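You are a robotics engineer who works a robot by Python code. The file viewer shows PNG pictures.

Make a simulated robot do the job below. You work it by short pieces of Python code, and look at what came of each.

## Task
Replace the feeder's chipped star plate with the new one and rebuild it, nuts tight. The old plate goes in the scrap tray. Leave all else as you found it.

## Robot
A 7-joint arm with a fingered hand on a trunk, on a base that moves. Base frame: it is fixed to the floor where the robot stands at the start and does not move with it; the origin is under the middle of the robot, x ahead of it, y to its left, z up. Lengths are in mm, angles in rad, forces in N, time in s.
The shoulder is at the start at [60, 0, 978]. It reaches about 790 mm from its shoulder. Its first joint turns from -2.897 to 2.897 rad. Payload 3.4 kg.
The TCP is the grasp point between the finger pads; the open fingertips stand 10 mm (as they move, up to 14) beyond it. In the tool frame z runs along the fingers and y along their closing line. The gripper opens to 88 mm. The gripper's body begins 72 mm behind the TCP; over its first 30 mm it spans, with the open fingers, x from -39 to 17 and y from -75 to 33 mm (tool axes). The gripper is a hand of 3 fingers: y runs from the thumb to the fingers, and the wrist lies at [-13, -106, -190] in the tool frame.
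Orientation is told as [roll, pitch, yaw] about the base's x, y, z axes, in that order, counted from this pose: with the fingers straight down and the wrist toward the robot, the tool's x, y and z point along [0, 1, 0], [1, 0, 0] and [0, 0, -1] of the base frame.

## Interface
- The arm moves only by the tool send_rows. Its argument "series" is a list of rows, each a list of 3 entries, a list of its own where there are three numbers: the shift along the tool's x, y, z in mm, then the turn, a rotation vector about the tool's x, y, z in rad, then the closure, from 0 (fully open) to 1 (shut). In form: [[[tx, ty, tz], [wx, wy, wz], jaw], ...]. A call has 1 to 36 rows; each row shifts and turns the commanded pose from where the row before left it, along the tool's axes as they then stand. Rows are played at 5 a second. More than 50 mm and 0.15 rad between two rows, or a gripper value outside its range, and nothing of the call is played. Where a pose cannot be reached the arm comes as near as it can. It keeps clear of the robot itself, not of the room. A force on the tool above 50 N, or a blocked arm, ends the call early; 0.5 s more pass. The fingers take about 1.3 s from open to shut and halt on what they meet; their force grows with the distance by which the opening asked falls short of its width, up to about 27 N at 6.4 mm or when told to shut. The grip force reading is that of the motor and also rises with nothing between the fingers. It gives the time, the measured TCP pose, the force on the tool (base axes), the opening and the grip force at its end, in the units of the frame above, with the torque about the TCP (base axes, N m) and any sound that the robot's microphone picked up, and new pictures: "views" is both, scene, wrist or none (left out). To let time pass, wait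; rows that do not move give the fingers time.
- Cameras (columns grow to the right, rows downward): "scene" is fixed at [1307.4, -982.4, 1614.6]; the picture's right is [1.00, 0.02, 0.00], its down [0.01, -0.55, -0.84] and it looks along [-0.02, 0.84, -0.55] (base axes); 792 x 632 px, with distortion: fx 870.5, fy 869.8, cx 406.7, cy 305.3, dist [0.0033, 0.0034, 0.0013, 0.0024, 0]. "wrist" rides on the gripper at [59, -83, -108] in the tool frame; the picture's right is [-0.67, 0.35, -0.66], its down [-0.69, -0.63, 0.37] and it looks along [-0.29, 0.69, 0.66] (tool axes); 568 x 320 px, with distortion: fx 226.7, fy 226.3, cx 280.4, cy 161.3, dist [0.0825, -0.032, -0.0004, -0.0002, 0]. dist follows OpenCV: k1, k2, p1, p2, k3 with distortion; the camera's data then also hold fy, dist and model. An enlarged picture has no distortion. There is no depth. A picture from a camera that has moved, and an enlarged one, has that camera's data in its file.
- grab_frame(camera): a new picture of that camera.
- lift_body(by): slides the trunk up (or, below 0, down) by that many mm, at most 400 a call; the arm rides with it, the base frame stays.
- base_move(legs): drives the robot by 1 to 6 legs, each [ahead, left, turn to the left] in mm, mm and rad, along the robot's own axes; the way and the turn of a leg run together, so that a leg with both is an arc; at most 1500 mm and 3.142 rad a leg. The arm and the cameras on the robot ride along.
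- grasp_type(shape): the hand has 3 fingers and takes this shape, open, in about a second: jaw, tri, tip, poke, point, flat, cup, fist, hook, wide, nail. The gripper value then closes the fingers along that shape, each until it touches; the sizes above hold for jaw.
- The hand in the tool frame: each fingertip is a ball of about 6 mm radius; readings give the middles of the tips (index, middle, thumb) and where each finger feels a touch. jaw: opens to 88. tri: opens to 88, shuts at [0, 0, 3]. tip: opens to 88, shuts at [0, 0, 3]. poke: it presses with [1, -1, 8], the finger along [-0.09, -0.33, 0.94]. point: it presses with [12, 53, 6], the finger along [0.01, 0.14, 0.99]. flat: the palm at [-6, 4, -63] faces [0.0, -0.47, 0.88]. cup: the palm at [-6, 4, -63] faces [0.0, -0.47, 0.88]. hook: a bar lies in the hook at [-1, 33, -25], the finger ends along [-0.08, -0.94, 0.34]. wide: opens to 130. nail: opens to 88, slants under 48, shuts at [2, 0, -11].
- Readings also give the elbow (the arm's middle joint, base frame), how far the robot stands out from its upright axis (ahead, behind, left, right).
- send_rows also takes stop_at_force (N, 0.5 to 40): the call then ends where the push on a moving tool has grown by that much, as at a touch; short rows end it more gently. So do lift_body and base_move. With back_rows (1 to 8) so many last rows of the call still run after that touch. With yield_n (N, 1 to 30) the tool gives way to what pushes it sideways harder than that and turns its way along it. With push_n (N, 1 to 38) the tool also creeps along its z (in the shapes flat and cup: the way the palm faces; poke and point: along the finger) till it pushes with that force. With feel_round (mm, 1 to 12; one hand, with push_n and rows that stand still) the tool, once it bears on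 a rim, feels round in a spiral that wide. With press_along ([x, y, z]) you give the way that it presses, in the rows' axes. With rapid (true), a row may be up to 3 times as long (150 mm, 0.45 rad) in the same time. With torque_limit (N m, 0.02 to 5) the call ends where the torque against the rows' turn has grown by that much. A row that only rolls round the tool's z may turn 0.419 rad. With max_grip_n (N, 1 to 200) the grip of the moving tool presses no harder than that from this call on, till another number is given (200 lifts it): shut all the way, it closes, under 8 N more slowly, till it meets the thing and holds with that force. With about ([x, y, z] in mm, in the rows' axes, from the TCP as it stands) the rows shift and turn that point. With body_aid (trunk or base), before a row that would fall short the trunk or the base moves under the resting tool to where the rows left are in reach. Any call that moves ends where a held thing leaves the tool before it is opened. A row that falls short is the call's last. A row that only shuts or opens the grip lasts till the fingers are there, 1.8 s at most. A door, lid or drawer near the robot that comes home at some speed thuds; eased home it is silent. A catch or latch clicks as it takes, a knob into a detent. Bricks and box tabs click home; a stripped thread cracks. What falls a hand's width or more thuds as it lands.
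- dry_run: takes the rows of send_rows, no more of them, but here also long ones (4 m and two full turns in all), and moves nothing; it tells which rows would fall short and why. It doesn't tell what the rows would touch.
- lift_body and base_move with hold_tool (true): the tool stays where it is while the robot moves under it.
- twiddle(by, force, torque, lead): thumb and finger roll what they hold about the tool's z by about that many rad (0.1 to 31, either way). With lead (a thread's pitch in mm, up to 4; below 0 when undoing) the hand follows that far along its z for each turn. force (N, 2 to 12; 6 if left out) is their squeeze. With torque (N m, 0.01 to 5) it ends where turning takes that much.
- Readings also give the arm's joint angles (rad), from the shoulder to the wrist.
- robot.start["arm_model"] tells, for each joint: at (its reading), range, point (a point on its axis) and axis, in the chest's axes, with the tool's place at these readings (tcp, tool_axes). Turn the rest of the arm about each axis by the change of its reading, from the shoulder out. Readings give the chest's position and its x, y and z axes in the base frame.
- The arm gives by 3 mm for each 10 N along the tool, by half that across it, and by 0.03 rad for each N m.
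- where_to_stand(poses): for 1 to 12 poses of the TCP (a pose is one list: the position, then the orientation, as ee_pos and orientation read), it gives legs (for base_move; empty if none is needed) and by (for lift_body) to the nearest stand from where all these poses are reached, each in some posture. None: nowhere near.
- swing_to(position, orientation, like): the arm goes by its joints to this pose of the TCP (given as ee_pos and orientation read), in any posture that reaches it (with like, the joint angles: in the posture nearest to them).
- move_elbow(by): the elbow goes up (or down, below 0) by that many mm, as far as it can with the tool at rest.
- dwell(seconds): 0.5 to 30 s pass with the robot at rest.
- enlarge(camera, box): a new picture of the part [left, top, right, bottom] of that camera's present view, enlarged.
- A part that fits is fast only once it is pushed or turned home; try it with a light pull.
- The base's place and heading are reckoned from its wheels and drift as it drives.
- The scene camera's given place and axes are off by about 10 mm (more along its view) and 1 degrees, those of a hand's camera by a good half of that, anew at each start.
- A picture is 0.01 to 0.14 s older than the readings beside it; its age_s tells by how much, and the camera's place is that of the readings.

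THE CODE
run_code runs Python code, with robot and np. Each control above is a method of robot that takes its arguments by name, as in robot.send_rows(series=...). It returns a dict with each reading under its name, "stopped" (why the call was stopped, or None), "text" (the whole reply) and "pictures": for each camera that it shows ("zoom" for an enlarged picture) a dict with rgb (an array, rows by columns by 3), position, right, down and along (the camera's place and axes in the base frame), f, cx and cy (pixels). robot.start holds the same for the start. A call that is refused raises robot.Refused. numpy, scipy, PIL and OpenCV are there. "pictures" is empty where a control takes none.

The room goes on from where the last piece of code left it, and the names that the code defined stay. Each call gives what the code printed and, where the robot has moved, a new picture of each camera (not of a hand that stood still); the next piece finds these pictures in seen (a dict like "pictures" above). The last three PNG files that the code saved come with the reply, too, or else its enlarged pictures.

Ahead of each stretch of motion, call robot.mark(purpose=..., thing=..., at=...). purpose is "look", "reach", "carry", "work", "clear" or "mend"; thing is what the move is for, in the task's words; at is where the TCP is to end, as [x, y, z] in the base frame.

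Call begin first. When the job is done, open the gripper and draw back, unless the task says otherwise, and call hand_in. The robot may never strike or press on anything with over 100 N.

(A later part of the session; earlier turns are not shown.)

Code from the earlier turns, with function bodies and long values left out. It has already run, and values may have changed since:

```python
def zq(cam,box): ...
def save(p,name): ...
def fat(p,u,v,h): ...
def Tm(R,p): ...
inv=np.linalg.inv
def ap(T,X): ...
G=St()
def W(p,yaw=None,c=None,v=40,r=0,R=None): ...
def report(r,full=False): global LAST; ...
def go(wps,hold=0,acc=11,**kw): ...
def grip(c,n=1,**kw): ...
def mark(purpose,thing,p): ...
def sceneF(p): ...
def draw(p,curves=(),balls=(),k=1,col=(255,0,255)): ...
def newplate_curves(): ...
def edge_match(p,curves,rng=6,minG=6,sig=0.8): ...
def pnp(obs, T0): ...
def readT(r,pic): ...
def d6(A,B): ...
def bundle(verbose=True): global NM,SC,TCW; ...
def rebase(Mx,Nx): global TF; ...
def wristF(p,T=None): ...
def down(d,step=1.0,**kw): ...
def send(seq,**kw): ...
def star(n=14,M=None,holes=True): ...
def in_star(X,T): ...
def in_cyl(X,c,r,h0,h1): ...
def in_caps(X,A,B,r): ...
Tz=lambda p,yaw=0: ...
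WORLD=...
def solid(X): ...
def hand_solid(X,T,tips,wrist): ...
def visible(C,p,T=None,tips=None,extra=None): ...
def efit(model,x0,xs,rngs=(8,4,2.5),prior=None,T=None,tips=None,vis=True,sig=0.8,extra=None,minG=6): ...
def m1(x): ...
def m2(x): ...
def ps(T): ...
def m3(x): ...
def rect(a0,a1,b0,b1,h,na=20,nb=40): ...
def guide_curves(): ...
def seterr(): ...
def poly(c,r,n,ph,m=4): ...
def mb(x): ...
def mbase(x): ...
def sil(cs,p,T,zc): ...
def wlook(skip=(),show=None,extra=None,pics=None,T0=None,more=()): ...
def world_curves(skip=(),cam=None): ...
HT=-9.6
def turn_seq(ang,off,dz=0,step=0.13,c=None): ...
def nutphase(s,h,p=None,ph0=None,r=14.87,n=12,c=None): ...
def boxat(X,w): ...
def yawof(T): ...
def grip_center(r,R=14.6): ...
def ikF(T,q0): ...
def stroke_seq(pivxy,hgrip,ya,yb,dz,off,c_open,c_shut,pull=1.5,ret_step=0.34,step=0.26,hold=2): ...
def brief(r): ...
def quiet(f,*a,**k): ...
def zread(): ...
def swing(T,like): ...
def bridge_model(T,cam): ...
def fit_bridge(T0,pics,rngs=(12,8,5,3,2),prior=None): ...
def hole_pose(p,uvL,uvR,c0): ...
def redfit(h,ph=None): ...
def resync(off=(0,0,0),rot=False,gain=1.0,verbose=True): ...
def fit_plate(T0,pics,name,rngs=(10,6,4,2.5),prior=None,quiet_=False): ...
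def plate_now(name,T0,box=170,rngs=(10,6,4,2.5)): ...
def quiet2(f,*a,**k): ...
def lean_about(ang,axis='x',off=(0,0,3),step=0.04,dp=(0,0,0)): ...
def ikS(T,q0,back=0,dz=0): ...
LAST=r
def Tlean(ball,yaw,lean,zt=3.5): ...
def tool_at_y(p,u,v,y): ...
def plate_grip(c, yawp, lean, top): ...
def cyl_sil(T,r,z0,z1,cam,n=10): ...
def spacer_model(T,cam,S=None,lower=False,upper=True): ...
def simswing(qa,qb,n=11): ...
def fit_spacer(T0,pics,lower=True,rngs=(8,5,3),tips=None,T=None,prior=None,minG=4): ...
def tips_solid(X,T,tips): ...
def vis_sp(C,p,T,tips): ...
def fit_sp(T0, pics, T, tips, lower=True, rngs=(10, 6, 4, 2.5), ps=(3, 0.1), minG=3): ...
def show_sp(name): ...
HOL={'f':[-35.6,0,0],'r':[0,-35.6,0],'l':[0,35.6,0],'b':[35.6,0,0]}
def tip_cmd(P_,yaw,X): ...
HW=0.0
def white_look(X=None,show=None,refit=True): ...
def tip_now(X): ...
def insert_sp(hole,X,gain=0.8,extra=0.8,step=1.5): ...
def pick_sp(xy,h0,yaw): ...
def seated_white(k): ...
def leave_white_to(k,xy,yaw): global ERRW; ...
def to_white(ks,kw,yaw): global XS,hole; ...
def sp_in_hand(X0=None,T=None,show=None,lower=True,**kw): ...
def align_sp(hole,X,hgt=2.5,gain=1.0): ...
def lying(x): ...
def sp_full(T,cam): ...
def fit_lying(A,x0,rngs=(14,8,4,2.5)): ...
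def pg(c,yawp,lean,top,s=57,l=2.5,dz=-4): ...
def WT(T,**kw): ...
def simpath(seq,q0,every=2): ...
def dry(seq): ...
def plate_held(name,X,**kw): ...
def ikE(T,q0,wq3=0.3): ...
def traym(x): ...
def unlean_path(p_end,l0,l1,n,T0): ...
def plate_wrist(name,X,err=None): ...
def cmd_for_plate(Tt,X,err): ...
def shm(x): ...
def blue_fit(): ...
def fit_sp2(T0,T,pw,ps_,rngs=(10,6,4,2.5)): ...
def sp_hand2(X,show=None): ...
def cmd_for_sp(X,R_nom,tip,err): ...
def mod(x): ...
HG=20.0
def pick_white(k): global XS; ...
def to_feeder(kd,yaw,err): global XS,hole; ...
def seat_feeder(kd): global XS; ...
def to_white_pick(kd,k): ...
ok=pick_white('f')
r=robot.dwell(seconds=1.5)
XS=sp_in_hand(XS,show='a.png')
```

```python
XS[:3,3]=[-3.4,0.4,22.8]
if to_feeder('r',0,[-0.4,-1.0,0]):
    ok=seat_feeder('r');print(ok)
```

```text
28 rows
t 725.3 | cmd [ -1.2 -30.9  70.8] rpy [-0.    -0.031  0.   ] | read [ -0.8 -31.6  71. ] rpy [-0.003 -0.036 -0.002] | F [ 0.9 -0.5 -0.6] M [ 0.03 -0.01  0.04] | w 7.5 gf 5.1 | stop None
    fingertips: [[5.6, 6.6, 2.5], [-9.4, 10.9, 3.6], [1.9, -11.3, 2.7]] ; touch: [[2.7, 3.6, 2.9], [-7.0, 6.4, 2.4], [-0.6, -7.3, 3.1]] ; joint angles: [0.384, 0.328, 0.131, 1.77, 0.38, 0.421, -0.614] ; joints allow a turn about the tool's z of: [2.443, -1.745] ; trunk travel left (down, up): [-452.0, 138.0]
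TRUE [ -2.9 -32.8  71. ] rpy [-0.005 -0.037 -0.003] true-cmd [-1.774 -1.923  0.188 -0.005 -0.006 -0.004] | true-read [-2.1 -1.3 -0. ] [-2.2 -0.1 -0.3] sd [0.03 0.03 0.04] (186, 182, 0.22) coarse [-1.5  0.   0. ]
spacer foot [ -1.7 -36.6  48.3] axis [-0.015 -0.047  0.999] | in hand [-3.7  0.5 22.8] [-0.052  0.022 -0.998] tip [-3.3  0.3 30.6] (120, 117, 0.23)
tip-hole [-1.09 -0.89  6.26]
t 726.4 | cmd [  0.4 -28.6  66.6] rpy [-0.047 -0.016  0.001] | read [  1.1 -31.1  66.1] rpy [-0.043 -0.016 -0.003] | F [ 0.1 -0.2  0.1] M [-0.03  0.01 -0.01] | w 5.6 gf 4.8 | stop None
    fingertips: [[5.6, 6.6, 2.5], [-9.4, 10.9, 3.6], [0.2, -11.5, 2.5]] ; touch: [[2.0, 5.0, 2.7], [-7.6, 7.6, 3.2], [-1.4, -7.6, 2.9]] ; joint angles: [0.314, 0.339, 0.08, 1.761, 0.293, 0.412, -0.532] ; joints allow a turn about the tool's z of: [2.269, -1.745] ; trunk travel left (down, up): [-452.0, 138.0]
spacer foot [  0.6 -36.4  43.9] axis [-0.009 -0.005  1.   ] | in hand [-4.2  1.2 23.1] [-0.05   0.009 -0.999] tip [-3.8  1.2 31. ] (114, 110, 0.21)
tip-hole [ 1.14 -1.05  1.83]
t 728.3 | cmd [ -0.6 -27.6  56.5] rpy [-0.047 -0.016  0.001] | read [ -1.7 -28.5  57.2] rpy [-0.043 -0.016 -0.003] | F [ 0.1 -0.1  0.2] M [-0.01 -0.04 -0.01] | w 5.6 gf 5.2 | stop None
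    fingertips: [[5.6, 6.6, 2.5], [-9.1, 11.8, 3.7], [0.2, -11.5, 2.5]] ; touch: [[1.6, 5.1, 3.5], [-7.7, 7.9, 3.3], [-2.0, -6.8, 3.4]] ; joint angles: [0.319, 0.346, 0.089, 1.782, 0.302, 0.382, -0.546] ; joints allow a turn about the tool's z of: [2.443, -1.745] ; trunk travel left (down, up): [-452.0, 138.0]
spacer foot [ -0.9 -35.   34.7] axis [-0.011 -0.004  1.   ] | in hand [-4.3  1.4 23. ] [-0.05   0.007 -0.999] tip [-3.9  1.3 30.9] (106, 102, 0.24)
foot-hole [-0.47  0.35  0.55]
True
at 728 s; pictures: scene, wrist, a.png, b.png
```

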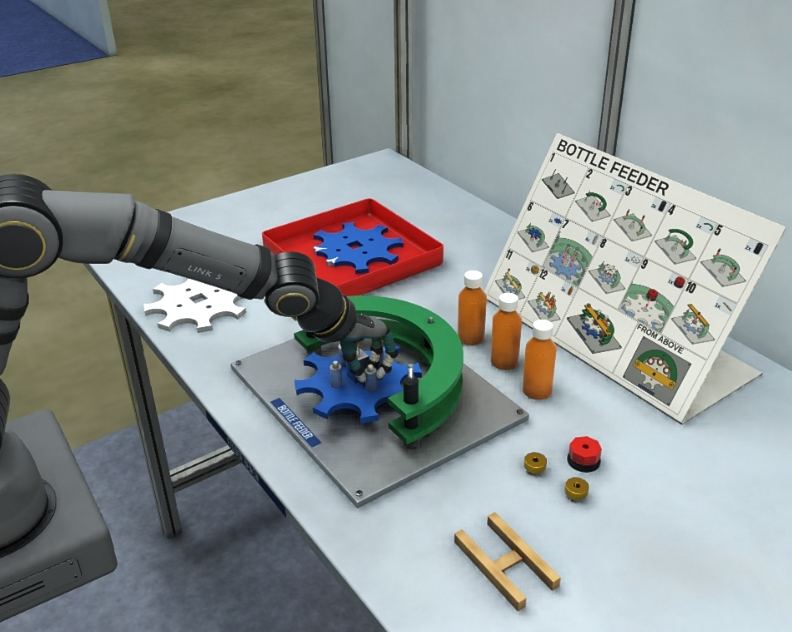

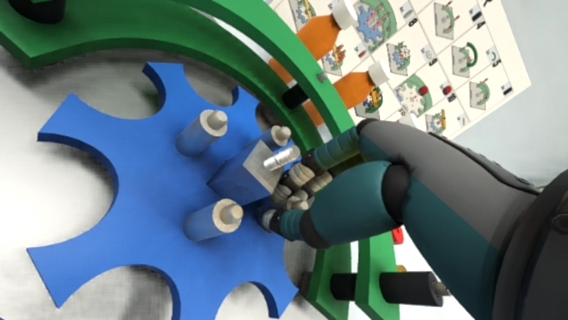

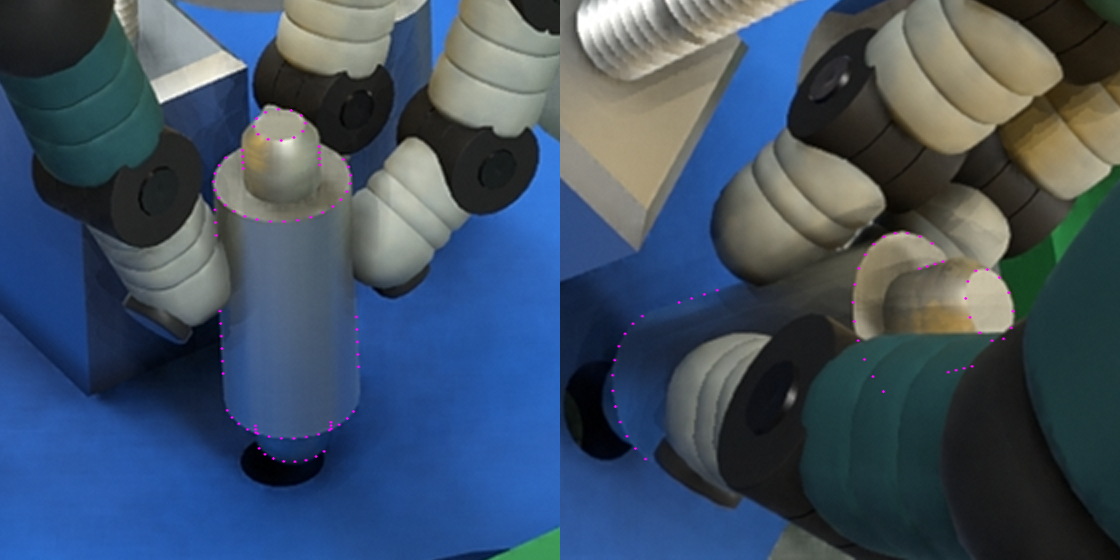

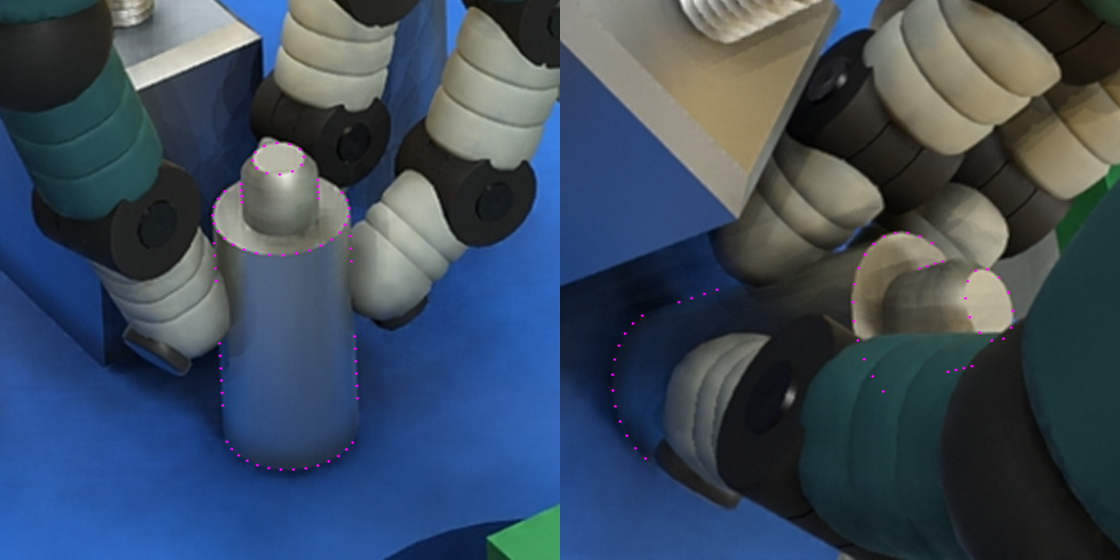

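```python
WORLD['spacers']['r']=ap(WORLD['plates']['new'],HOL['r'])
mark('clear','spacer',G.cmd[:3,3]+[0,0,65]);grip(0.62);p0=G.cmd[:3,3].copy();Rc=G.cmd[:3,:3].copy()
Tw=WORLD['plates']['white']
mark('reach','white plate',pg(Tw[:3,3],0.08,.74,0)[:3,3])
r=go([W([p0[0],p0[1],125],R=Rc,v=26,r=14),W([-85,60,150],yaw=-0.2,r=50,c=0.4),W([-105,225,150],yaw=-0.5,c=0.0)],acc=9)
A=zq('scene',boxat([0,0,55],132));pz=sceneF(A)
ks='frlb'
def mod(x): return [(pz,sum([spacer_model(Tz([x[2*i],x[2*i+1],34.15+x[8+i]]),pz['position']) for i in range(4)],[]))]
x,sd,q=efit(mod,np.r_[np.ravel([WORLD['spacers'][k][:2] for k in ks]),0,0,0,0],[1]*12,rngs=(6,4,2.5),vis=False,minG=3,prior=lambda x:x[8:]/.02);print(x.round(2),q)
SPF={k:x[2*i:2*i+2].copy() for i,k in enumerate(ks)}
save(draw(pz,mod(x)[0][1]),'a.png')
Tb_=blue_fit()
```

```text
t 729.6 | cmd [ -0.6 -27.6  56.5] rpy [-0.047 -0.016  0.001] | read [ -1.8 -28.6  57.4] rpy [-0.043 -0.016 -0.003] | F [ 0.6  0.3 -0.8] M [ 0.01  0.   -0.01] | w 32.7 gf 0.1 | stop None
    mean force: [0.11, 0.12, 0.08] ; fingertips: [[5.8, 23.0, 2.9], [-8.7, 23.1, 4.1], [-0.2, -23.0, 1.9]] ; joint angles: [0.319, 0.346, 0.089, 1.782, 0.302, 0.382, -0.546] ; joints allow a turn about the tool's z of: [2.443, -1.745] ; trunk travel left (down, up): [-452.0, 138.0]
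t 732.9 | cmd [-105.  225.  150.] rpy [ 0.   0.  -0.5] | read [-105.9  225.1  149.9] rpy [-0.001 -0.003 -0.503] | F [-0.5 -0.4  0.2] M [ 0.02 -0.01 -0.01] | w 87.0 gf 0.0 | stop None
    fingertips: [[5.0, 47.3, 2.9], [-8.6, 49.3, 2.6], [0.3, -50.2, 0.8]] ; joint angles: [-0.072, 0.021, 0.539, 1.88, -0.686, 1.014, 1.372] ; joints allow a turn about the tool's z of: [1.396, -3.316] ; trunk travel left (down, up): [-452.0, 138.0]
[-35.34   1.32  -0.96 -35.04   0.03  36.37  36.1    0.2   -0.     0.     0.    -0.  ] (312, 310, 0.12)
new [ 0.   0.3 34.2] rpy [ 0.     0.    -0.014] [0.026 0.029 0.001 0.    0.    0.   ] (98, 97, 0.13)
at 733 s; pictures: scene, wrist, a.png
```

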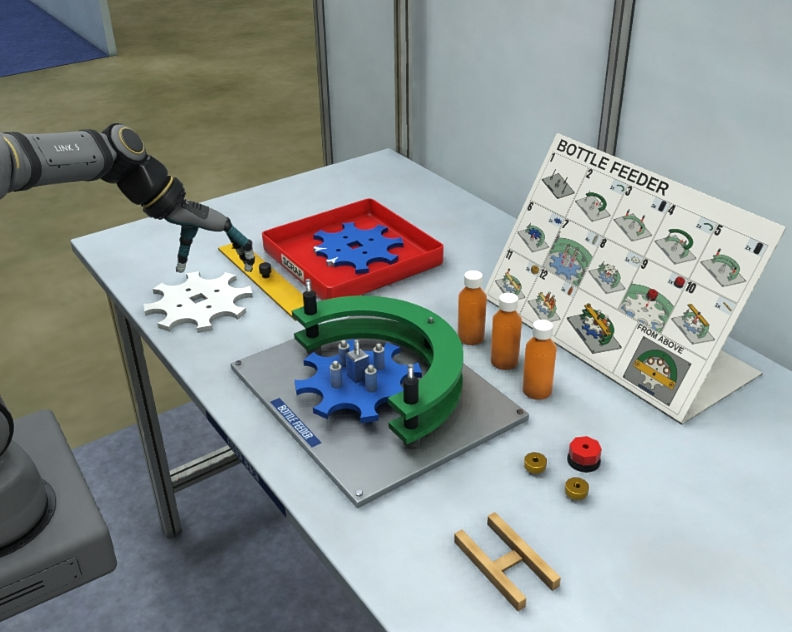

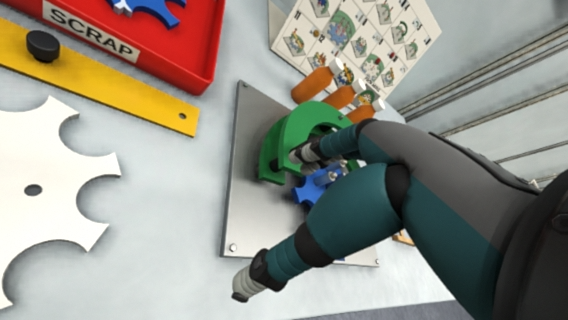

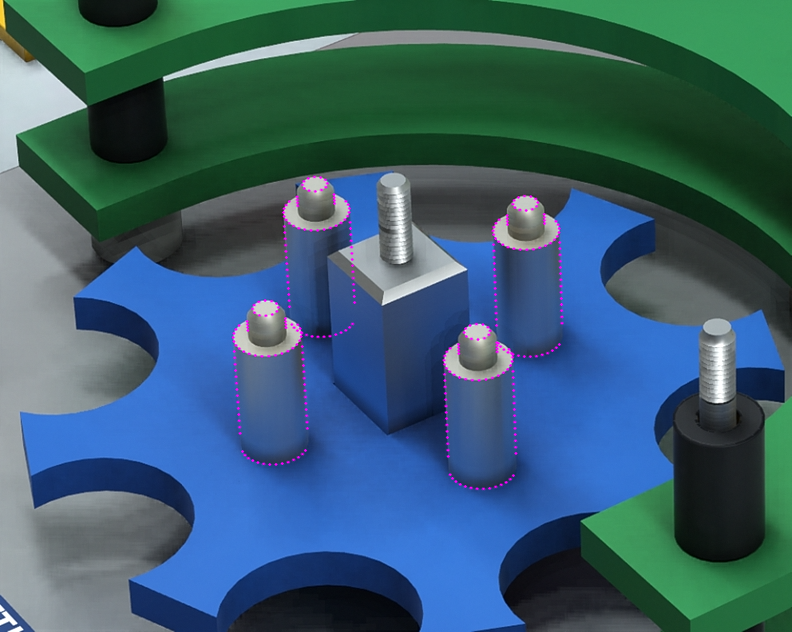

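```python
G.true=G.cmd.copy();Tw=WORLD['plates']['white'];A=zq('scene',boxat(Tw[:3,3],170))
Tw=fit_plate(Tw,[sceneF(A)],'white',rngs=(6,4,2.5),prior=lambda x:np.r_[x[:2]/5,(Tw[2,3]+x[2]-HW)/.001,x[3:5]/.0001,x[5]/.05]);WORLD['plates']['white']=Tw
hdw=np.arctan2(Tw[1,0],Tw[0,0])
Tg=pg(Tw[:3,3],hdw,.76,0.0,s=57,l=1.5,dz=-3.6)
e0=np.array([-0.7,-3.0,2.0])
Tb=Tg.copy();Tb[:3,3]-=e0;Tb[2,3]=115
qb,e,_,_=ikS(Tb,[-0.89,0.58,0.37,1.54,1.98,-1.5,0.1]);print(qb.round(2),e)
simswing(np.array(LAST['joint angles']),qb)
```

```text
white [-79.7 381.3  -0. ] rpy [0.    0.001 0.08 ] [0.02  0.024 0.001 0.    0.    0.   ] (248, 248, 0.13)
[-0.84  0.52  0.37  1.57  2.09 -1.58  0.05] 2.060910173316673e-06
0.0 [-105.  225.  150.] z [ 0. -0. -1.] cam [-149.  317.  258.] wr [-204.  265.  340.] el [-461.  100.  408.]
0.1 [-110.  325.  142.] z [-0.06  0.31 -0.95] cam [-165.  368.  273.] wr [-204.  284.  334.] el [-449.  104.  406.]
0.2 [-115.  414.  163.] z [-0.08  0.58 -0.81] cam [-177.  407.  297.] wr [-206.  304.  327.] el [-438.  109.  403.]
0.3 [-112.  479.  201.] z [-0.05  0.79 -0.61] cam [-182.  433.  323.] wr [-209.  325.  320.] el [-428.  116.  399.]
0.4 [-98. 517. 241.] z [ 0.05  0.92 -0.4 ] cam [-181.  447.  343.] wr [-214.  346.  311.] el [-418.  125.  395.]
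0.5 [-76. 527. 269.] z [ 0.21  0.95 -0.21] cam [-174.  454.  354.] wr [-221.  367.  302.] el [-410.  135.  391.]
0.6 [-52. 514. 274.] z [ 0.43  0.9  -0.12] cam [-165.  457.  352.] wr [-229.  389.  292.] el [-404.  147.  385.]
0.7 [-38. 486. 254.] z [ 0.64  0.76 -0.13] cam [-157.  459.  337.] wr [-240.  411.  281.] el [-399.  160.  379.]
0.8 [-44. 450. 212.] z [ 0.79  0.56 -0.27] cam [-154.  459.  311.] wr [-253.  432.  269.] el [-395.  173.  373.]
0.9 [-78. 412. 161.] z [ 0.81  0.31 -0.49] cam [-159.  459.  276.] wr [-269.  453.  257.] el [-394.  188.  366.]
1.0 [-138.  378.  115.] z [ 0.69  0.06 -0.72] cam [-176.  458.  234.] wr [-286.  472.  244.] el [-394.  203.  358.]
at 733 s; pictures: 1035_zoom.png
```

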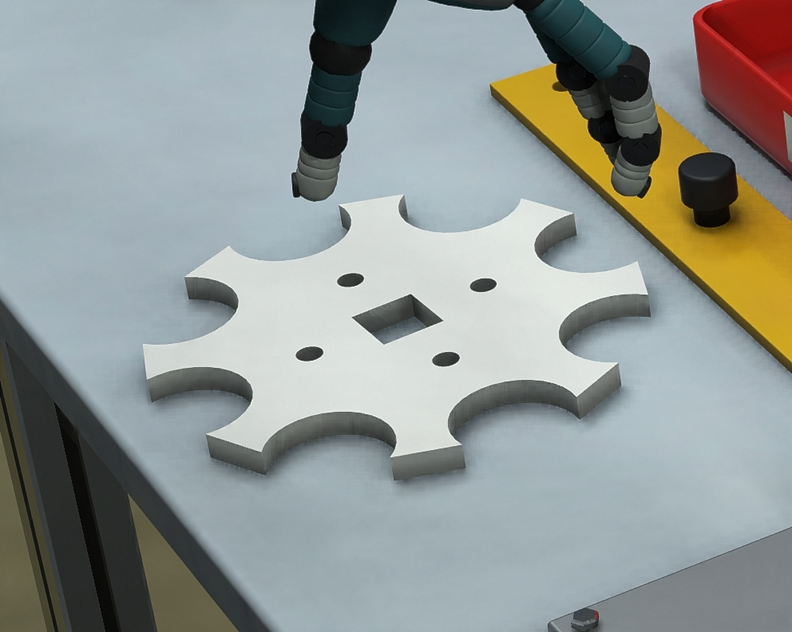

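```python
r=robot.grasp_type(shape='tip');G.c=0
Tb[2,3]=95
qb,e,_,_=ikS(Tb,qb)
r=swing(Tb,qb)
Ta=Tg.copy();Ta[:3,3]+=-e0+[0,0,20]
r=go([WT(Ta,v=25)],acc=8)
G.err=e0.copy();white_look(None,refit=False,show='a.png');seterr()
```

```text
t 737.5 | cmd [-138.1  378.1   95. ] rpy [ 0.76   0.    -1.491] | read [-138.4  378.6   94.1] rpy [ 0.761  0.002 -1.494] | F [ 0.  -0.3  0.4] M [0.02 0.03 0.  ] | w 85.9 gf 0.0 | stop None
    fingertips: [[0.0, 47.9, 2.1], [-8.0, -2.9, -38.9], [0.3, -50.2, 0.8]] ; joint angles: [-0.812, 0.559, 0.403, 1.59, 2.059, -1.566, 0.101] ; trunk travel left (down, up): [-452.0, 138.0]
t 739.2 | cmd [-138.1  378.1   16.9] rpy [ 0.76   0.    -1.491] | read [-138.5  377.1   17.2] rpy [ 0.763 -0.    -1.489] | F [-0.1 -0.1 -0.6] M [-0.01 -0.02 -0.03] | w 85.9 gf 0.1 | stop None
    fingertips: [[0.0, 47.9, 2.1], [-8.0, -2.9, -38.9], [0.3, -50.2, 0.8]] ; joint angles: [-0.831, 0.714, 0.375, 1.63, 1.997, -1.471, 0.26] ; joints allow a turn about the tool's z of: [3.142, -3.142] ; trunk travel left (down, up): [-452.0, 138.0]
TRUE [-134.5  374.6   17.4] rpy [ 0.763 -0.004 -1.489] true-cmd [ 3.58  -3.518  0.436 -0.003 -0.003  0.001] | true-read [ 4.  -2.5  0.1] [ 1.6 -3.9  0.4] sd [0.03 0.03 0.05] (321, 307, 0.19) coarse [ 3.   -0.75 -1.5 ]
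at 739 s; pictures: scene, wrist, a.png
```

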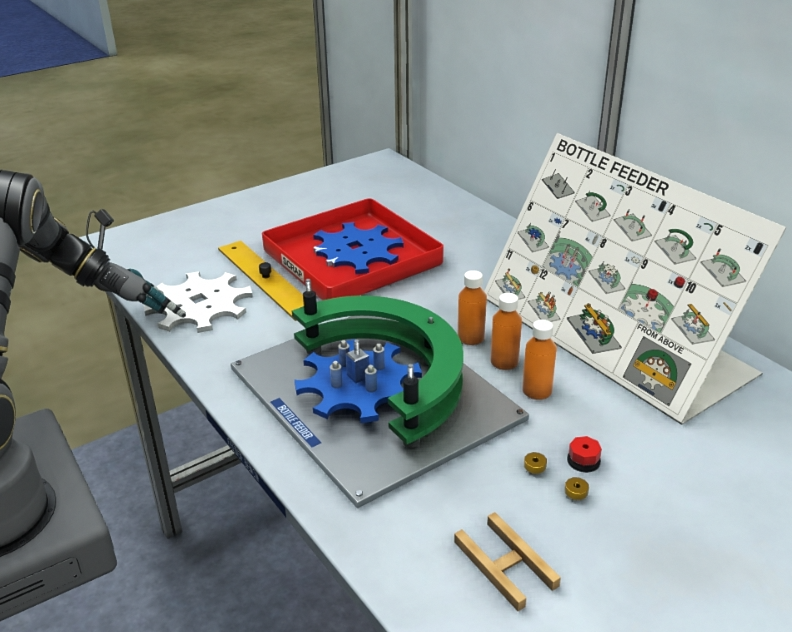

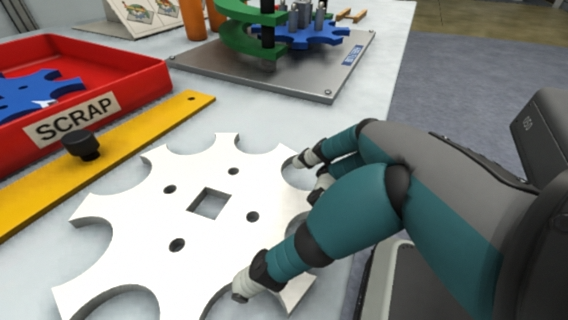

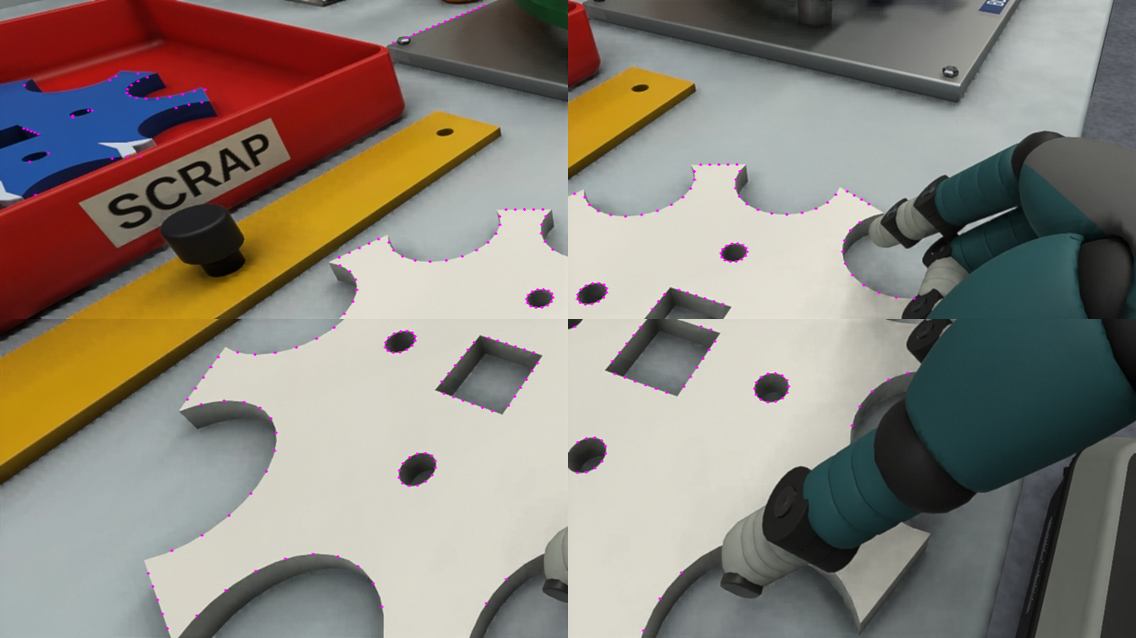

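```python
G.true_keep=G.true.copy()
A=zq('scene',boxat([230,373,3],170));WORLD['plates']['old']=fit_plate(Tz([228,370,3]),[sceneF(A)],'old',rngs=(14,10,6,4,2.5),prior=lambda x:np.r_[x[:2]/10,x[2]/.001,x[3:5]/.0001,x[5]/.1])
Tn=Tg.copy();Tn[:3,3]-=G.err;Tu=Tn.copy();Tu[2,3]+=11
r=go([WT(Tu,v=6,r=3),WT(Tn,v=2.5)],acc=4,hold=2,stop_at_force=2.2);print(brief(r))
white_look(None,refit=False);seterr();print('miss',(Tg[:3,3]-G.true[:3,3]).round(1))
```

```text
old [233.1 374.6   3. ] rpy [ 0.    -0.    -0.035] [0.028 0.031 0.001 0.    0.    0.   ] (230, 228, 0.22)
t 741.3 | cmd [-142.4  378.6   -1.5] rpy [ 0.76   0.    -1.491] | read [-142.5  378.4    0.6] rpy [ 0.763  0.    -1.487] | F [ 0.5 -0.8 -0.2] M [-0.01 -0.   -0.01] | w 85.9 gf 0.1 | stop None
    mean force: [-0.08, -0.19, -0.12] ; fingertips: [[0.0, 47.9, 2.1], [-8.0, -2.9, -38.9], [0.3, -50.2, 0.8]] ; joint angles: [-0.843, 0.75, 0.37, 1.637, 1.986, -1.457, 0.304] ; joints allow a turn about the tool's z of: [3.142, -3.316] ; trunk travel left (down, up): [-452.0, 138.0]
t 741.3 F [-0.2 -0.1 -0.1] Mz -0.01 w 85.9 gf 0.1
TRUE [-139.2  374.8   -0.3] rpy [ 0.761 -0.003 -1.489] true-cmd [ 3.178 -3.794  1.207 -0.003 -0.001  0.001] | true-read [ 3.3 -3.6 -0.9] [ 2.3 -3.6  0.1] sd [0.02 0.03 0.04] (311, 299, 0.14) coarse [ 0.   -0.75 -0.75]
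miss [ 0.4  0.3 -0.8]
at 741 s; pictures: scene, wrist, 1047_zoom.png, 1048_zoom.png, 1049_zoom.png
```

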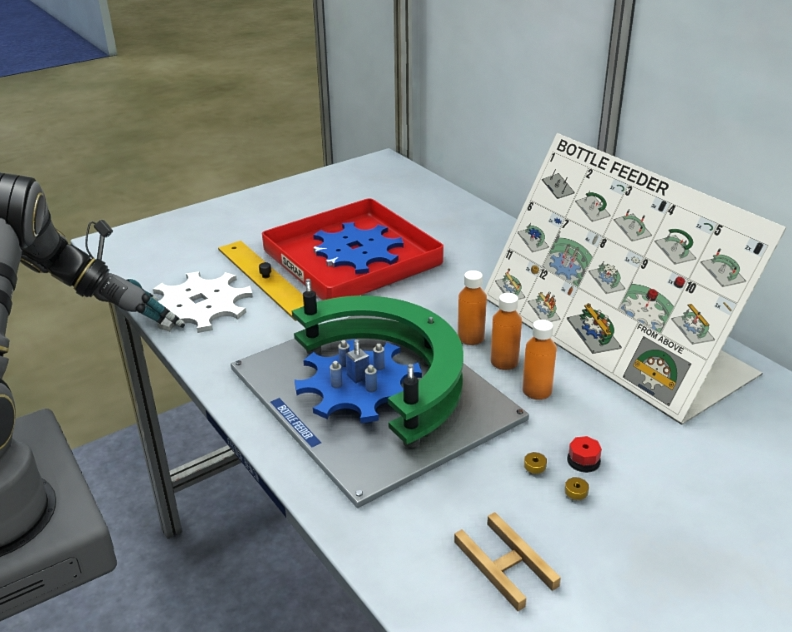

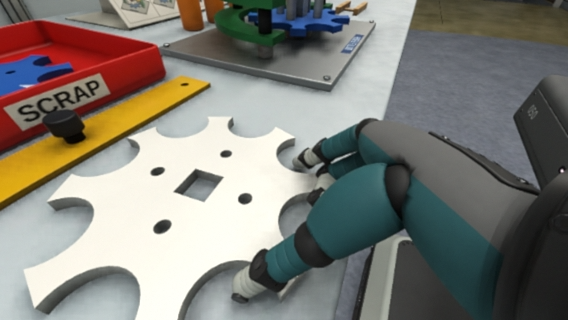

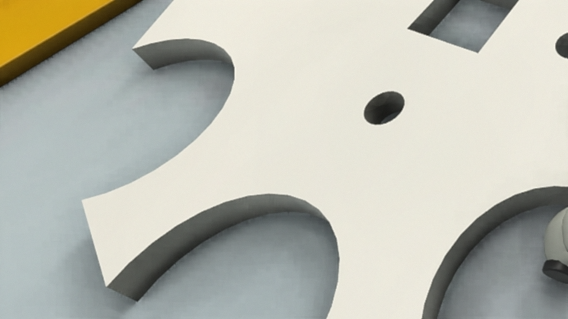

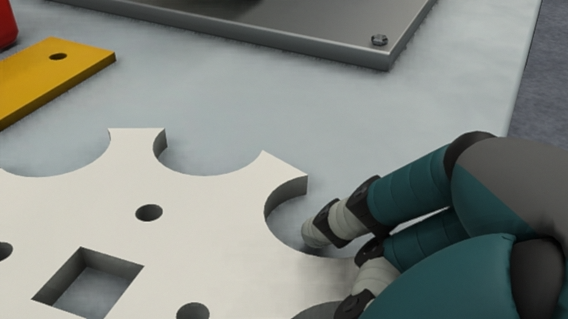

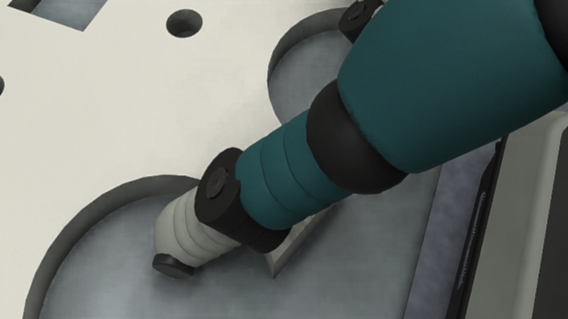

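```python
T=G.cmd.copy();T[2,3]-=0.9
r=send([(T,0.0),(T,0.35)],max_grip_n=200);print(brief(r))
XP=plate_wrist('white',inv(G.true)@Tw)
```

```text
t 742.7 | cmd [-142.4  378.6   -2.4] rpy [ 0.76   0.    -1.491] | read [-142.1  379.    -2.1] rpy [ 0.762 -0.001 -1.489] | F [-0.3 -0.6  2.4] M [ 0.09 -0.02 -0.03] | w 77.4 gf 27.7 | stop None
    fingertips: [[-0.4, 38.3, 5.1], [-7.2, -3.0, -45.5], [1.2, -42.4, 3.9]] ; touch: [[-0.1, 35.9, 0.5], -, [-0.8, -38.7, 0.4]] ; joint angles: [-0.841, 0.75, 0.37, 1.639, 1.986, -1.456, 0.305] ; joints allow a turn about the tool's z of: [3.142, -3.316] ; trunk travel left (down, up): [-452.0, 138.0]
t 742.7 F [-0.3 -0.6  2.4] Mz -0.03 w 77.4 gf 27.7
white [-79.5 380.3  -0.3] rpy [-0.001 -0.003  0.095] [0.025 0.02  0.031 0.    0.    0.   ] (305, 305, 0.12)
   in hand [43.8 -0.7 40.9] top-TCP 0.9
at 743 s; pictures: scene, wrist, 1053_zoom.png, 1054_zoom.png, 1055_zoom.png
```

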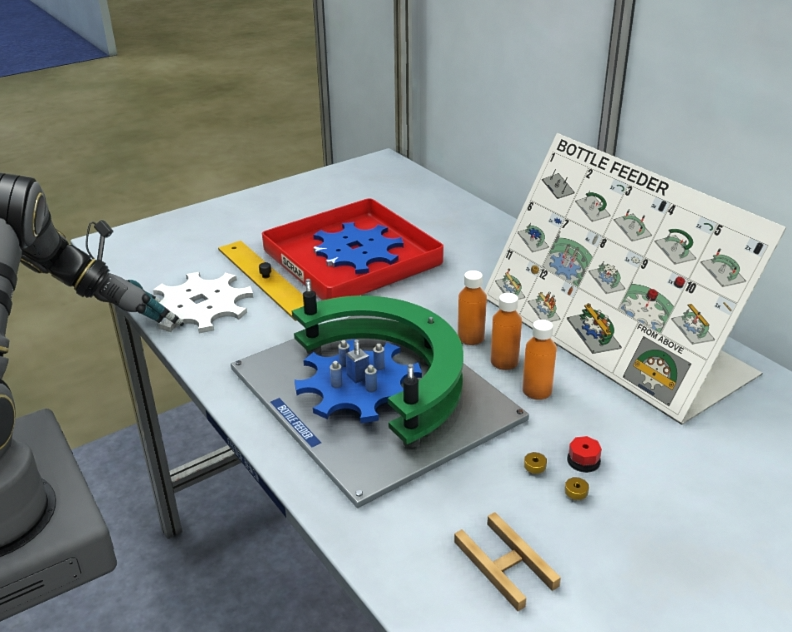

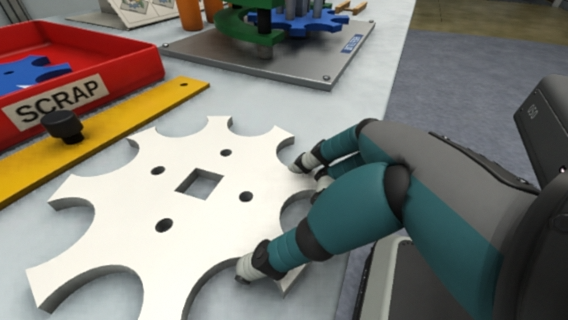

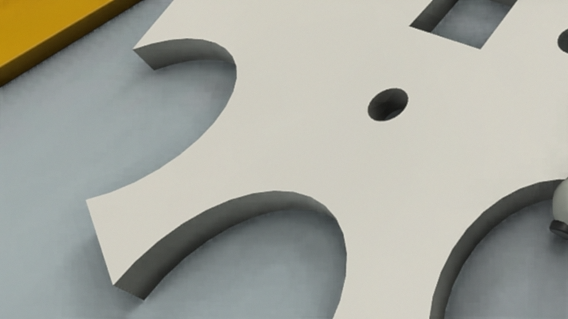

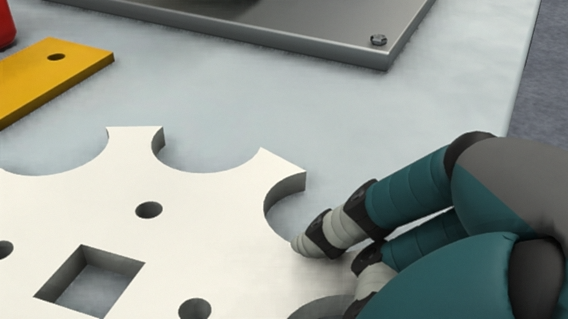

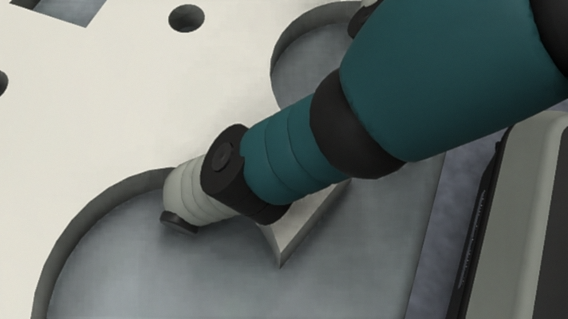

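```python
mark('carry','white plate',[-59,0,75])
seq=lean_about(0.25,'y_tool',off=(0,0,3.5),dp=(-0.4,0,7.0))
Tl=seq[-1][0]
for k in (1.5,4,7):
    T=Tl.copy();T[2,3]+=k;seq.append((T,G.c))
seq+=[seq[-1]]*3
r=send(seq);print(brief(r))
Xg=inv(G.cmd)@Tz(G.cmd[:3,3]+[60,5.2,-0.5],0.09)
XP=plate_wrist('white',Xg)
save(zq('scene',boxat([-90,380,10],170)),'b.png')
```

```text
t 745.5 | cmd [-143.3  378.5   10.9] rpy [ 1.01   0.    -1.491] | read [-144.6  378.1   11.7] rpy [ 1.008 -0.003 -1.491] | F [-0.4  0.3  0.3] M [0.01 0.01 0.02] | w 55.2 gf 0.2 | stop stopped in row 12: the held thing left the tool; the commanded pose is now the measured one
    mean force: [-0.11, 0.46, 0.06] ; fingertips: [[-0.2, 33.9, 4.0], [-7.4, -2.9, -39.7], [-0.5, -34.7, 2.5]] ; joint angles: [-0.967, 0.761, 0.274, 1.698, 1.876, -1.496, 0.559] ; joints allow a turn about the tool's z of: [2.793, -3.665] ; trunk travel left (down, up): [-452.0, 138.0] ; stopped in row 12: the held thing left the tool; the commanded pose is now the measured one
t 745.5 F [0.2 0.4 0.1] Mz 0.02 w 55.2 gf 0.2
white [-87.3 380.1  14.1] rpy [0.066 0.012 0.081] [0.133 0.096 0.122 0.002 0.001 0.001] (28, 22, 0.3)
   in hand [29.8 -1.1 44. ] top-TCP 1.9
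at 746 s; pictures: scene, wrist, b.png
```

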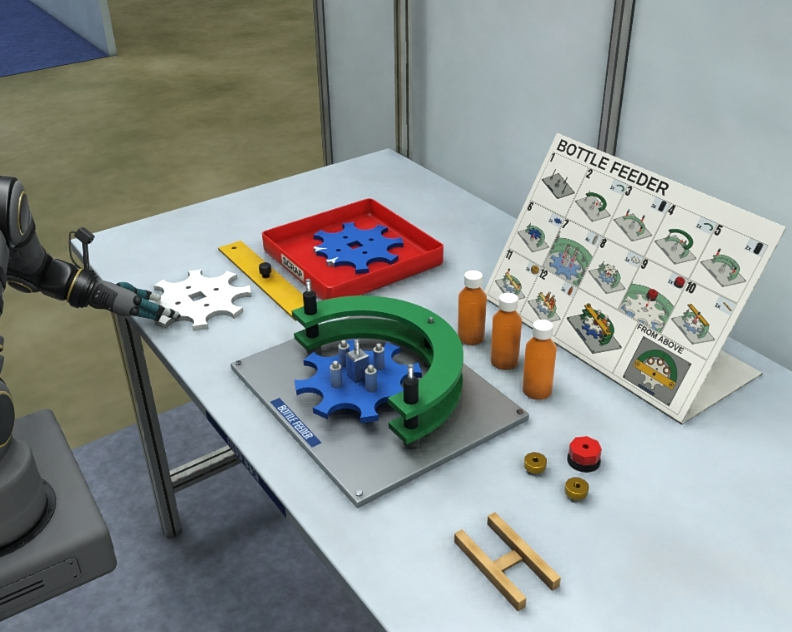

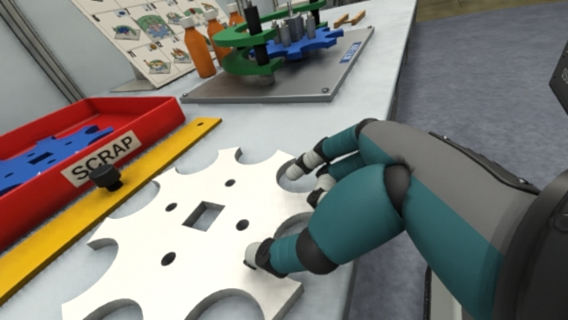

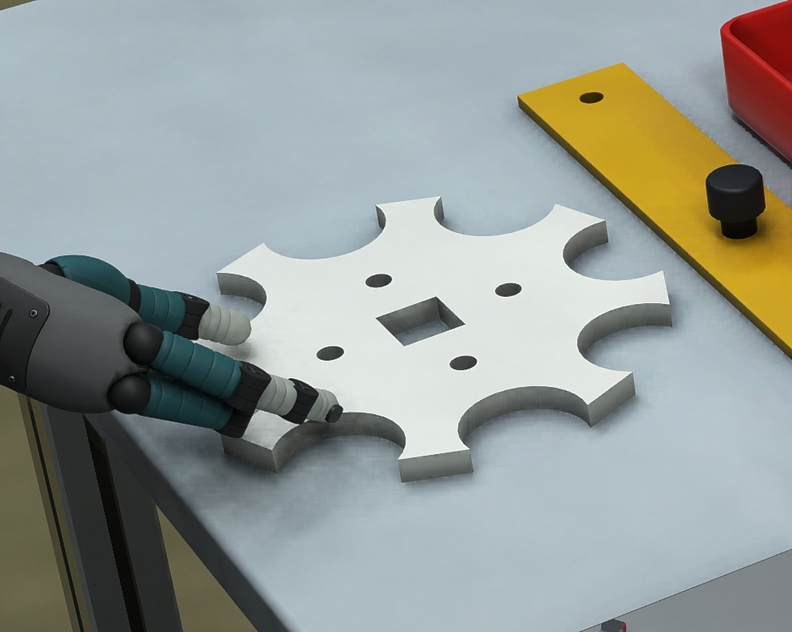

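```python
WORLD['plates']['white']=Tz([-83,383,0],0.06)
A=zq('scene',boxat([-83,383,0],170));G.true=G.cmd.copy()
Tw=fit_plate(WORLD['plates']['white'],[sceneF(A)],'white',rngs=(16,10,6,4,2.5),prior=lambda x:np.r_[x[:2]/10,x[2]/.001,x[3:5]/.0001,x[5]/.1]);WORLD['plates']['white']=Tw
G.err=np.array([3.2,-3.8,1.0]);white_look(None,refit=False,show='a.png');seterr()
# table edge near the plate
A=zq('scene',boxat([-185,330,HT],170));save(A,'b.png');G.AE=A
Tch=Tm(np.array(LAST['chest axes']).T,LAST['chest position'])
for c,h in (([-139,383],0.06),([-139,340],0.06),([-139,340],0.25)):
    for lean in (.76,1.0):
        q,e,el,wr=ikS(pg(c,h,lean,0),LAST['joint angles']);print(c,h,lean,q.round(2),round(e,1),wr.round())
```

```text
white [-78.4 388.5   0. ] rpy [ 0.    -0.     0.023] [0.021 0.026 0.001 0.    0.    0.   ] (212, 212, 0.12)
TRUE [-140.3  375.    11.8] rpy [ 1.008 -0.006 -1.491] true-cmd [ 3.04  -3.551  0.895 -0.006  0.002 -0.   ] | true-read [ 4.3 -3.1  0.1] [ 1.5 -3.   0.7] sd [0.03 0.03 0.06] (461, 430, 0.27) coarse [ 0.75 -0.75 -1.5 ]
[-139, 383] 0.06 0.76 [-0.93  0.69  0.39  1.74  2.08 -1.5   0.41] 0.0 [-344.  474.  127.]
[-139, 383] 0.06 1.0 [-1.03  0.75  0.32  1.78  1.95 -1.55  0.67] 0.0 [-371.  473.   90.]
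[-139, 340] 0.06 0.76 [-0.88  0.58  0.37  1.94  2.07 -1.41  0.45] 0.0 [-344.  431.  127.]
[-139, 340] 0.06 1.0 [-0.99  0.65  0.31  1.97  1.94 -1.48  0.74] 0.0 [-371.  430.   90.]
[-139, 340] 0.25 0.76 [-0.87  0.46  0.35  2.13  1.94 -1.26  0.43] 0.0 [-358.  391.  127.]
[-139, 340] 0.25 1.0 [-0.96  0.54  0.31  2.18  1.78 -1.35  0.77] 0.0 [-384.  384.   90.]
at 746 s; pictures: a.png, b.png
```

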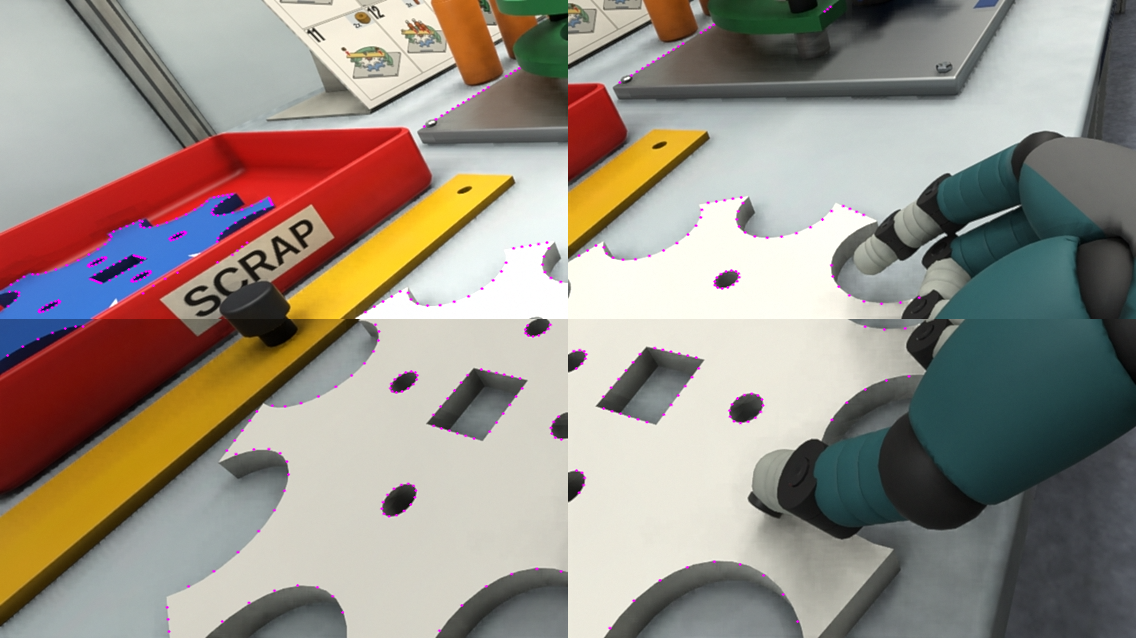

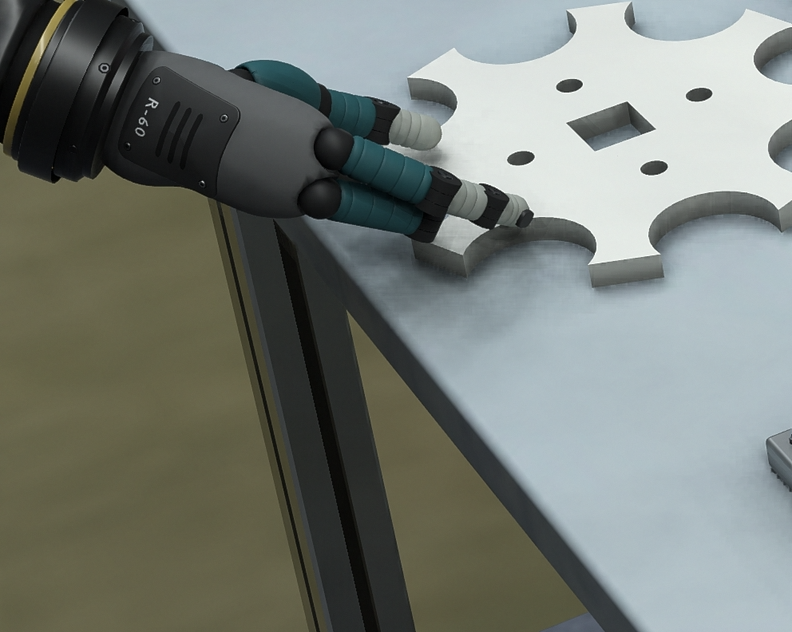

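```python
print(fat(G.AE,347,277,HT),fat(G.AE,636,631,HT),fat(G.AE,290,210,HT))
hdw=np.arctan2(Tw[1,0],Tw[0,0])
Tg=pg(Tw[:3,3],hdw,.80,0.0,s=58,l=1.0,dz=-2.2)
mark('mend','white plate',Tg[:3,3])
r=robot.grasp_type(shape='tip');G.c=0
Tn=Tg.copy();Tn[:3,3]-=G.err;Tu=Tn.copy();Tu[2,3]+=12
r=go([WT(Tu,v=6,r=3),WT(Tn,v=2.5)],acc=4,hold=1,stop_at_force=2.5);print(brief(r))
white_look(None,refit=False);seterr();d=Tg[:3,3]-G.true[:3,3];print('miss',d.round(1))
if np.abs(d).max()<1.8 and not r['stopped']:
    r=grip(0.35,max_grip_n=8);print(brief(r))
```

```text
[-189.868  365.921   -9.6  ] [-189.463  124.944   -9.6  ] [-190.63   419.308   -9.6  ]
t 749.7 | cmd [-142.   389.7   -0.7] rpy [ 0.8    0.    -1.548] | read [-141.3  389.7   -1.3] rpy [ 0.803  0.    -1.549] | F [ 0.2 -1.   0.1] M [ 0.03  0.02 -0.03] | w 83.2 gf 0.1 | stop None
    fingertips: [[-0.4, 45.8, 2.9], [-7.4, -2.9, -39.7], [-0.2, -50.3, 0.4]] ; joint angles: [-0.906, 0.813, 0.328, 1.529, 2.018, -1.517, 0.332] ; joints allow a turn about the tool's z of: [2.967, -3.316] ; trunk travel left (down, up): [-452.0, 138.0]
t 749.7 F [ 0.2 -1.   0.1] Mz -0.03 w 83.2 gf 0.1
TRUE [-138.4  386.3   -0.3] rpy [ 0.803 -0.004 -1.552] true-cmd [ 3.528 -3.368  0.344 -0.004 -0.003 -0.004] | true-read [ 2.9 -3.5  0.9] [ 3.2 -4.2  0.1] sd [0.02 0.03 0.05] (301, 288, 0.17) coarse [ 0.75 -0.75 -0.75]
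miss [-0.5 -0.2  0.6]
t 750.9 | cmd [-142.   389.7   -0.7] rpy [ 0.8    0.    -1.548] | read [-142.6  390.3    0.3] rpy [ 0.803  0.    -1.549] | F [-0.2 -0.1  2.2] M [0.02 0.01 0.01] | w 77.4 gf 8.3 | stop None
    mean force: [0.11, -0.45, 0.72] ; fingertips: [[-0.1, 39.5, 4.1], [-6.6, -3.0, -43.6], [0.3, -44.1, 3.3]] ; touch: [[0.1, 36.1, 1.0], -, [-0.6, -38.4, -0.3]] ; joint angles: [-0.906, 0.813, 0.33, 1.529, 2.018, -1.517, 0.332] ; joints allow a turn about the tool's z of: [2.967, -3.316] ; trunk travel left (down, up): [-452.0, 138.0]
t 750.9 F [-0.2 -0.4  0.7] Mz 0.01 w 77.4 gf 8.3
at 751 s; pictures: scene, wrist, 1073_zoom.png, 1074_zoom.png, 1075_zoom.png
```

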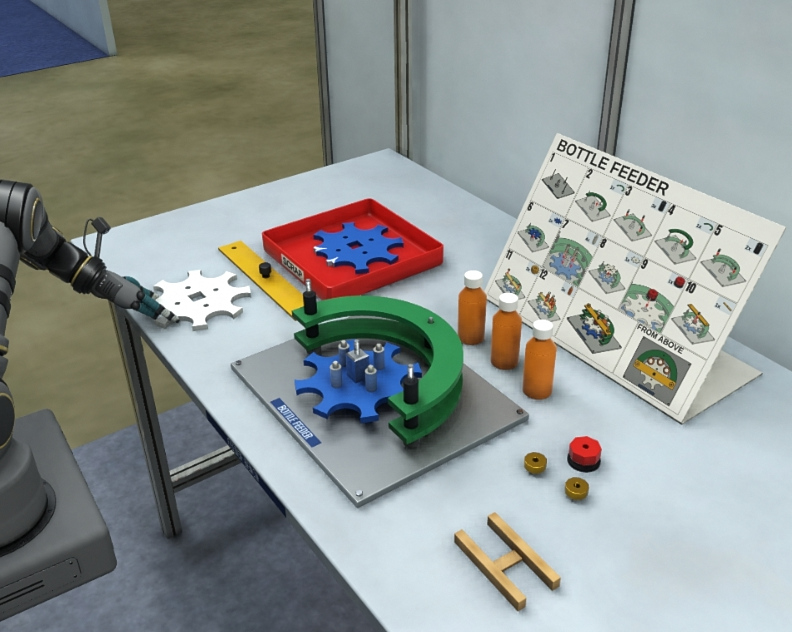

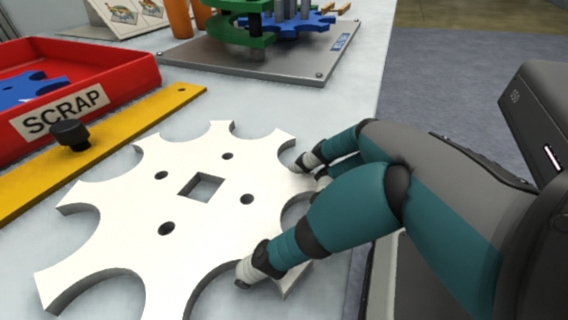

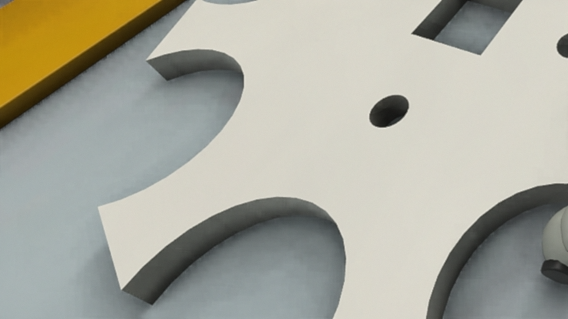

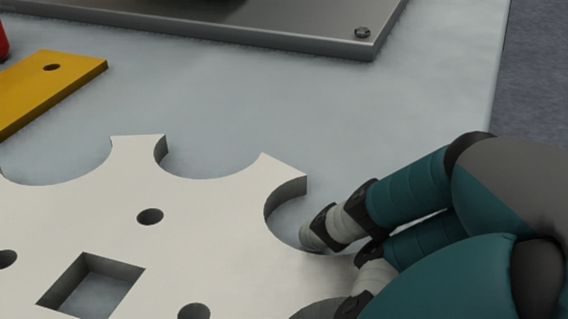

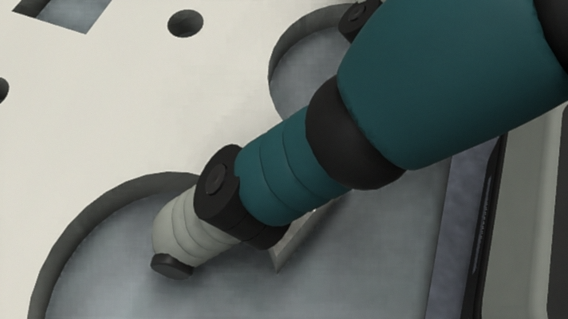

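```python
p1=G.cmd[:3,3]+[-64.5,-4,0];mark('mend','white plate',p1)
r=go([W(p1,R=G.cmd[:3,:3],v=9)],acc=3,hold=1);print(brief(r))
G.true=G.cmd.copy();A=zq('scene',boxat([-143,385,0],170));save(A,'b.png')
Tw=fit_plate(Tz([-143,385,0],0.03),[sceneF(A)],'white',rngs=(16,10,6,4,2.5),prior=lambda x:np.r_[x[:2]/10,x[2]/.001,x[3:5]/.0001,x[5]/.1]);WORLD['plates']['white']=Tw
white_look(None,refit=False);seterr()
```

```text
t 753.6 | cmd [-206.5  385.7   -0.7] rpy [ 0.8    0.    -1.548] | read [-207.1  385.    -0.3] rpy [ 0.802  0.001 -1.551] | F [ 0.4 -0.6  2.2] M [ 0.07 -0.02  0.  ] | w 77.2 gf 7.7 | stop None
    fingertips: [[-0.1, 39.5, 4.1], [-6.9, -2.2, -49.2], [1.6, -43.3, 3.4]] ; touch: [[-0.3, 35.5, 2.0], -, [-1.0, -39.0, 0.7]] ; joint angles: [-0.967, 0.731, 0.389, 1.698, 2.087, -1.557, 0.476] ; joints allow a turn about the tool's z of: [2.793, -3.491] ; trunk travel left (down, up): [-452.0, 138.0]
t 753.6 F [ 0.4 -0.6  2.2] Mz 0.00 w 77.2 gf 7.7
white [-143.7  382.9    0. ] rpy [ 0.    -0.     0.017] [0.02  0.026 0.001 0.    0.    0.   ] (213, 213, 0.12)
TRUE [-203.4  381.3    0.2] rpy [ 0.803 -0.002 -1.553] true-cmd [ 3.05  -4.361  0.879 -0.001 -0.003 -0.005] | true-read [ 3.7 -3.7  0.5] [ 3.7 -3.5  0.6] sd [0.02 0.03 0.04] (295, 289, 0.15) coarse [ 0.75 -1.5   0.  ]
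at 754 s; pictures: scene, wrist, b.png
```

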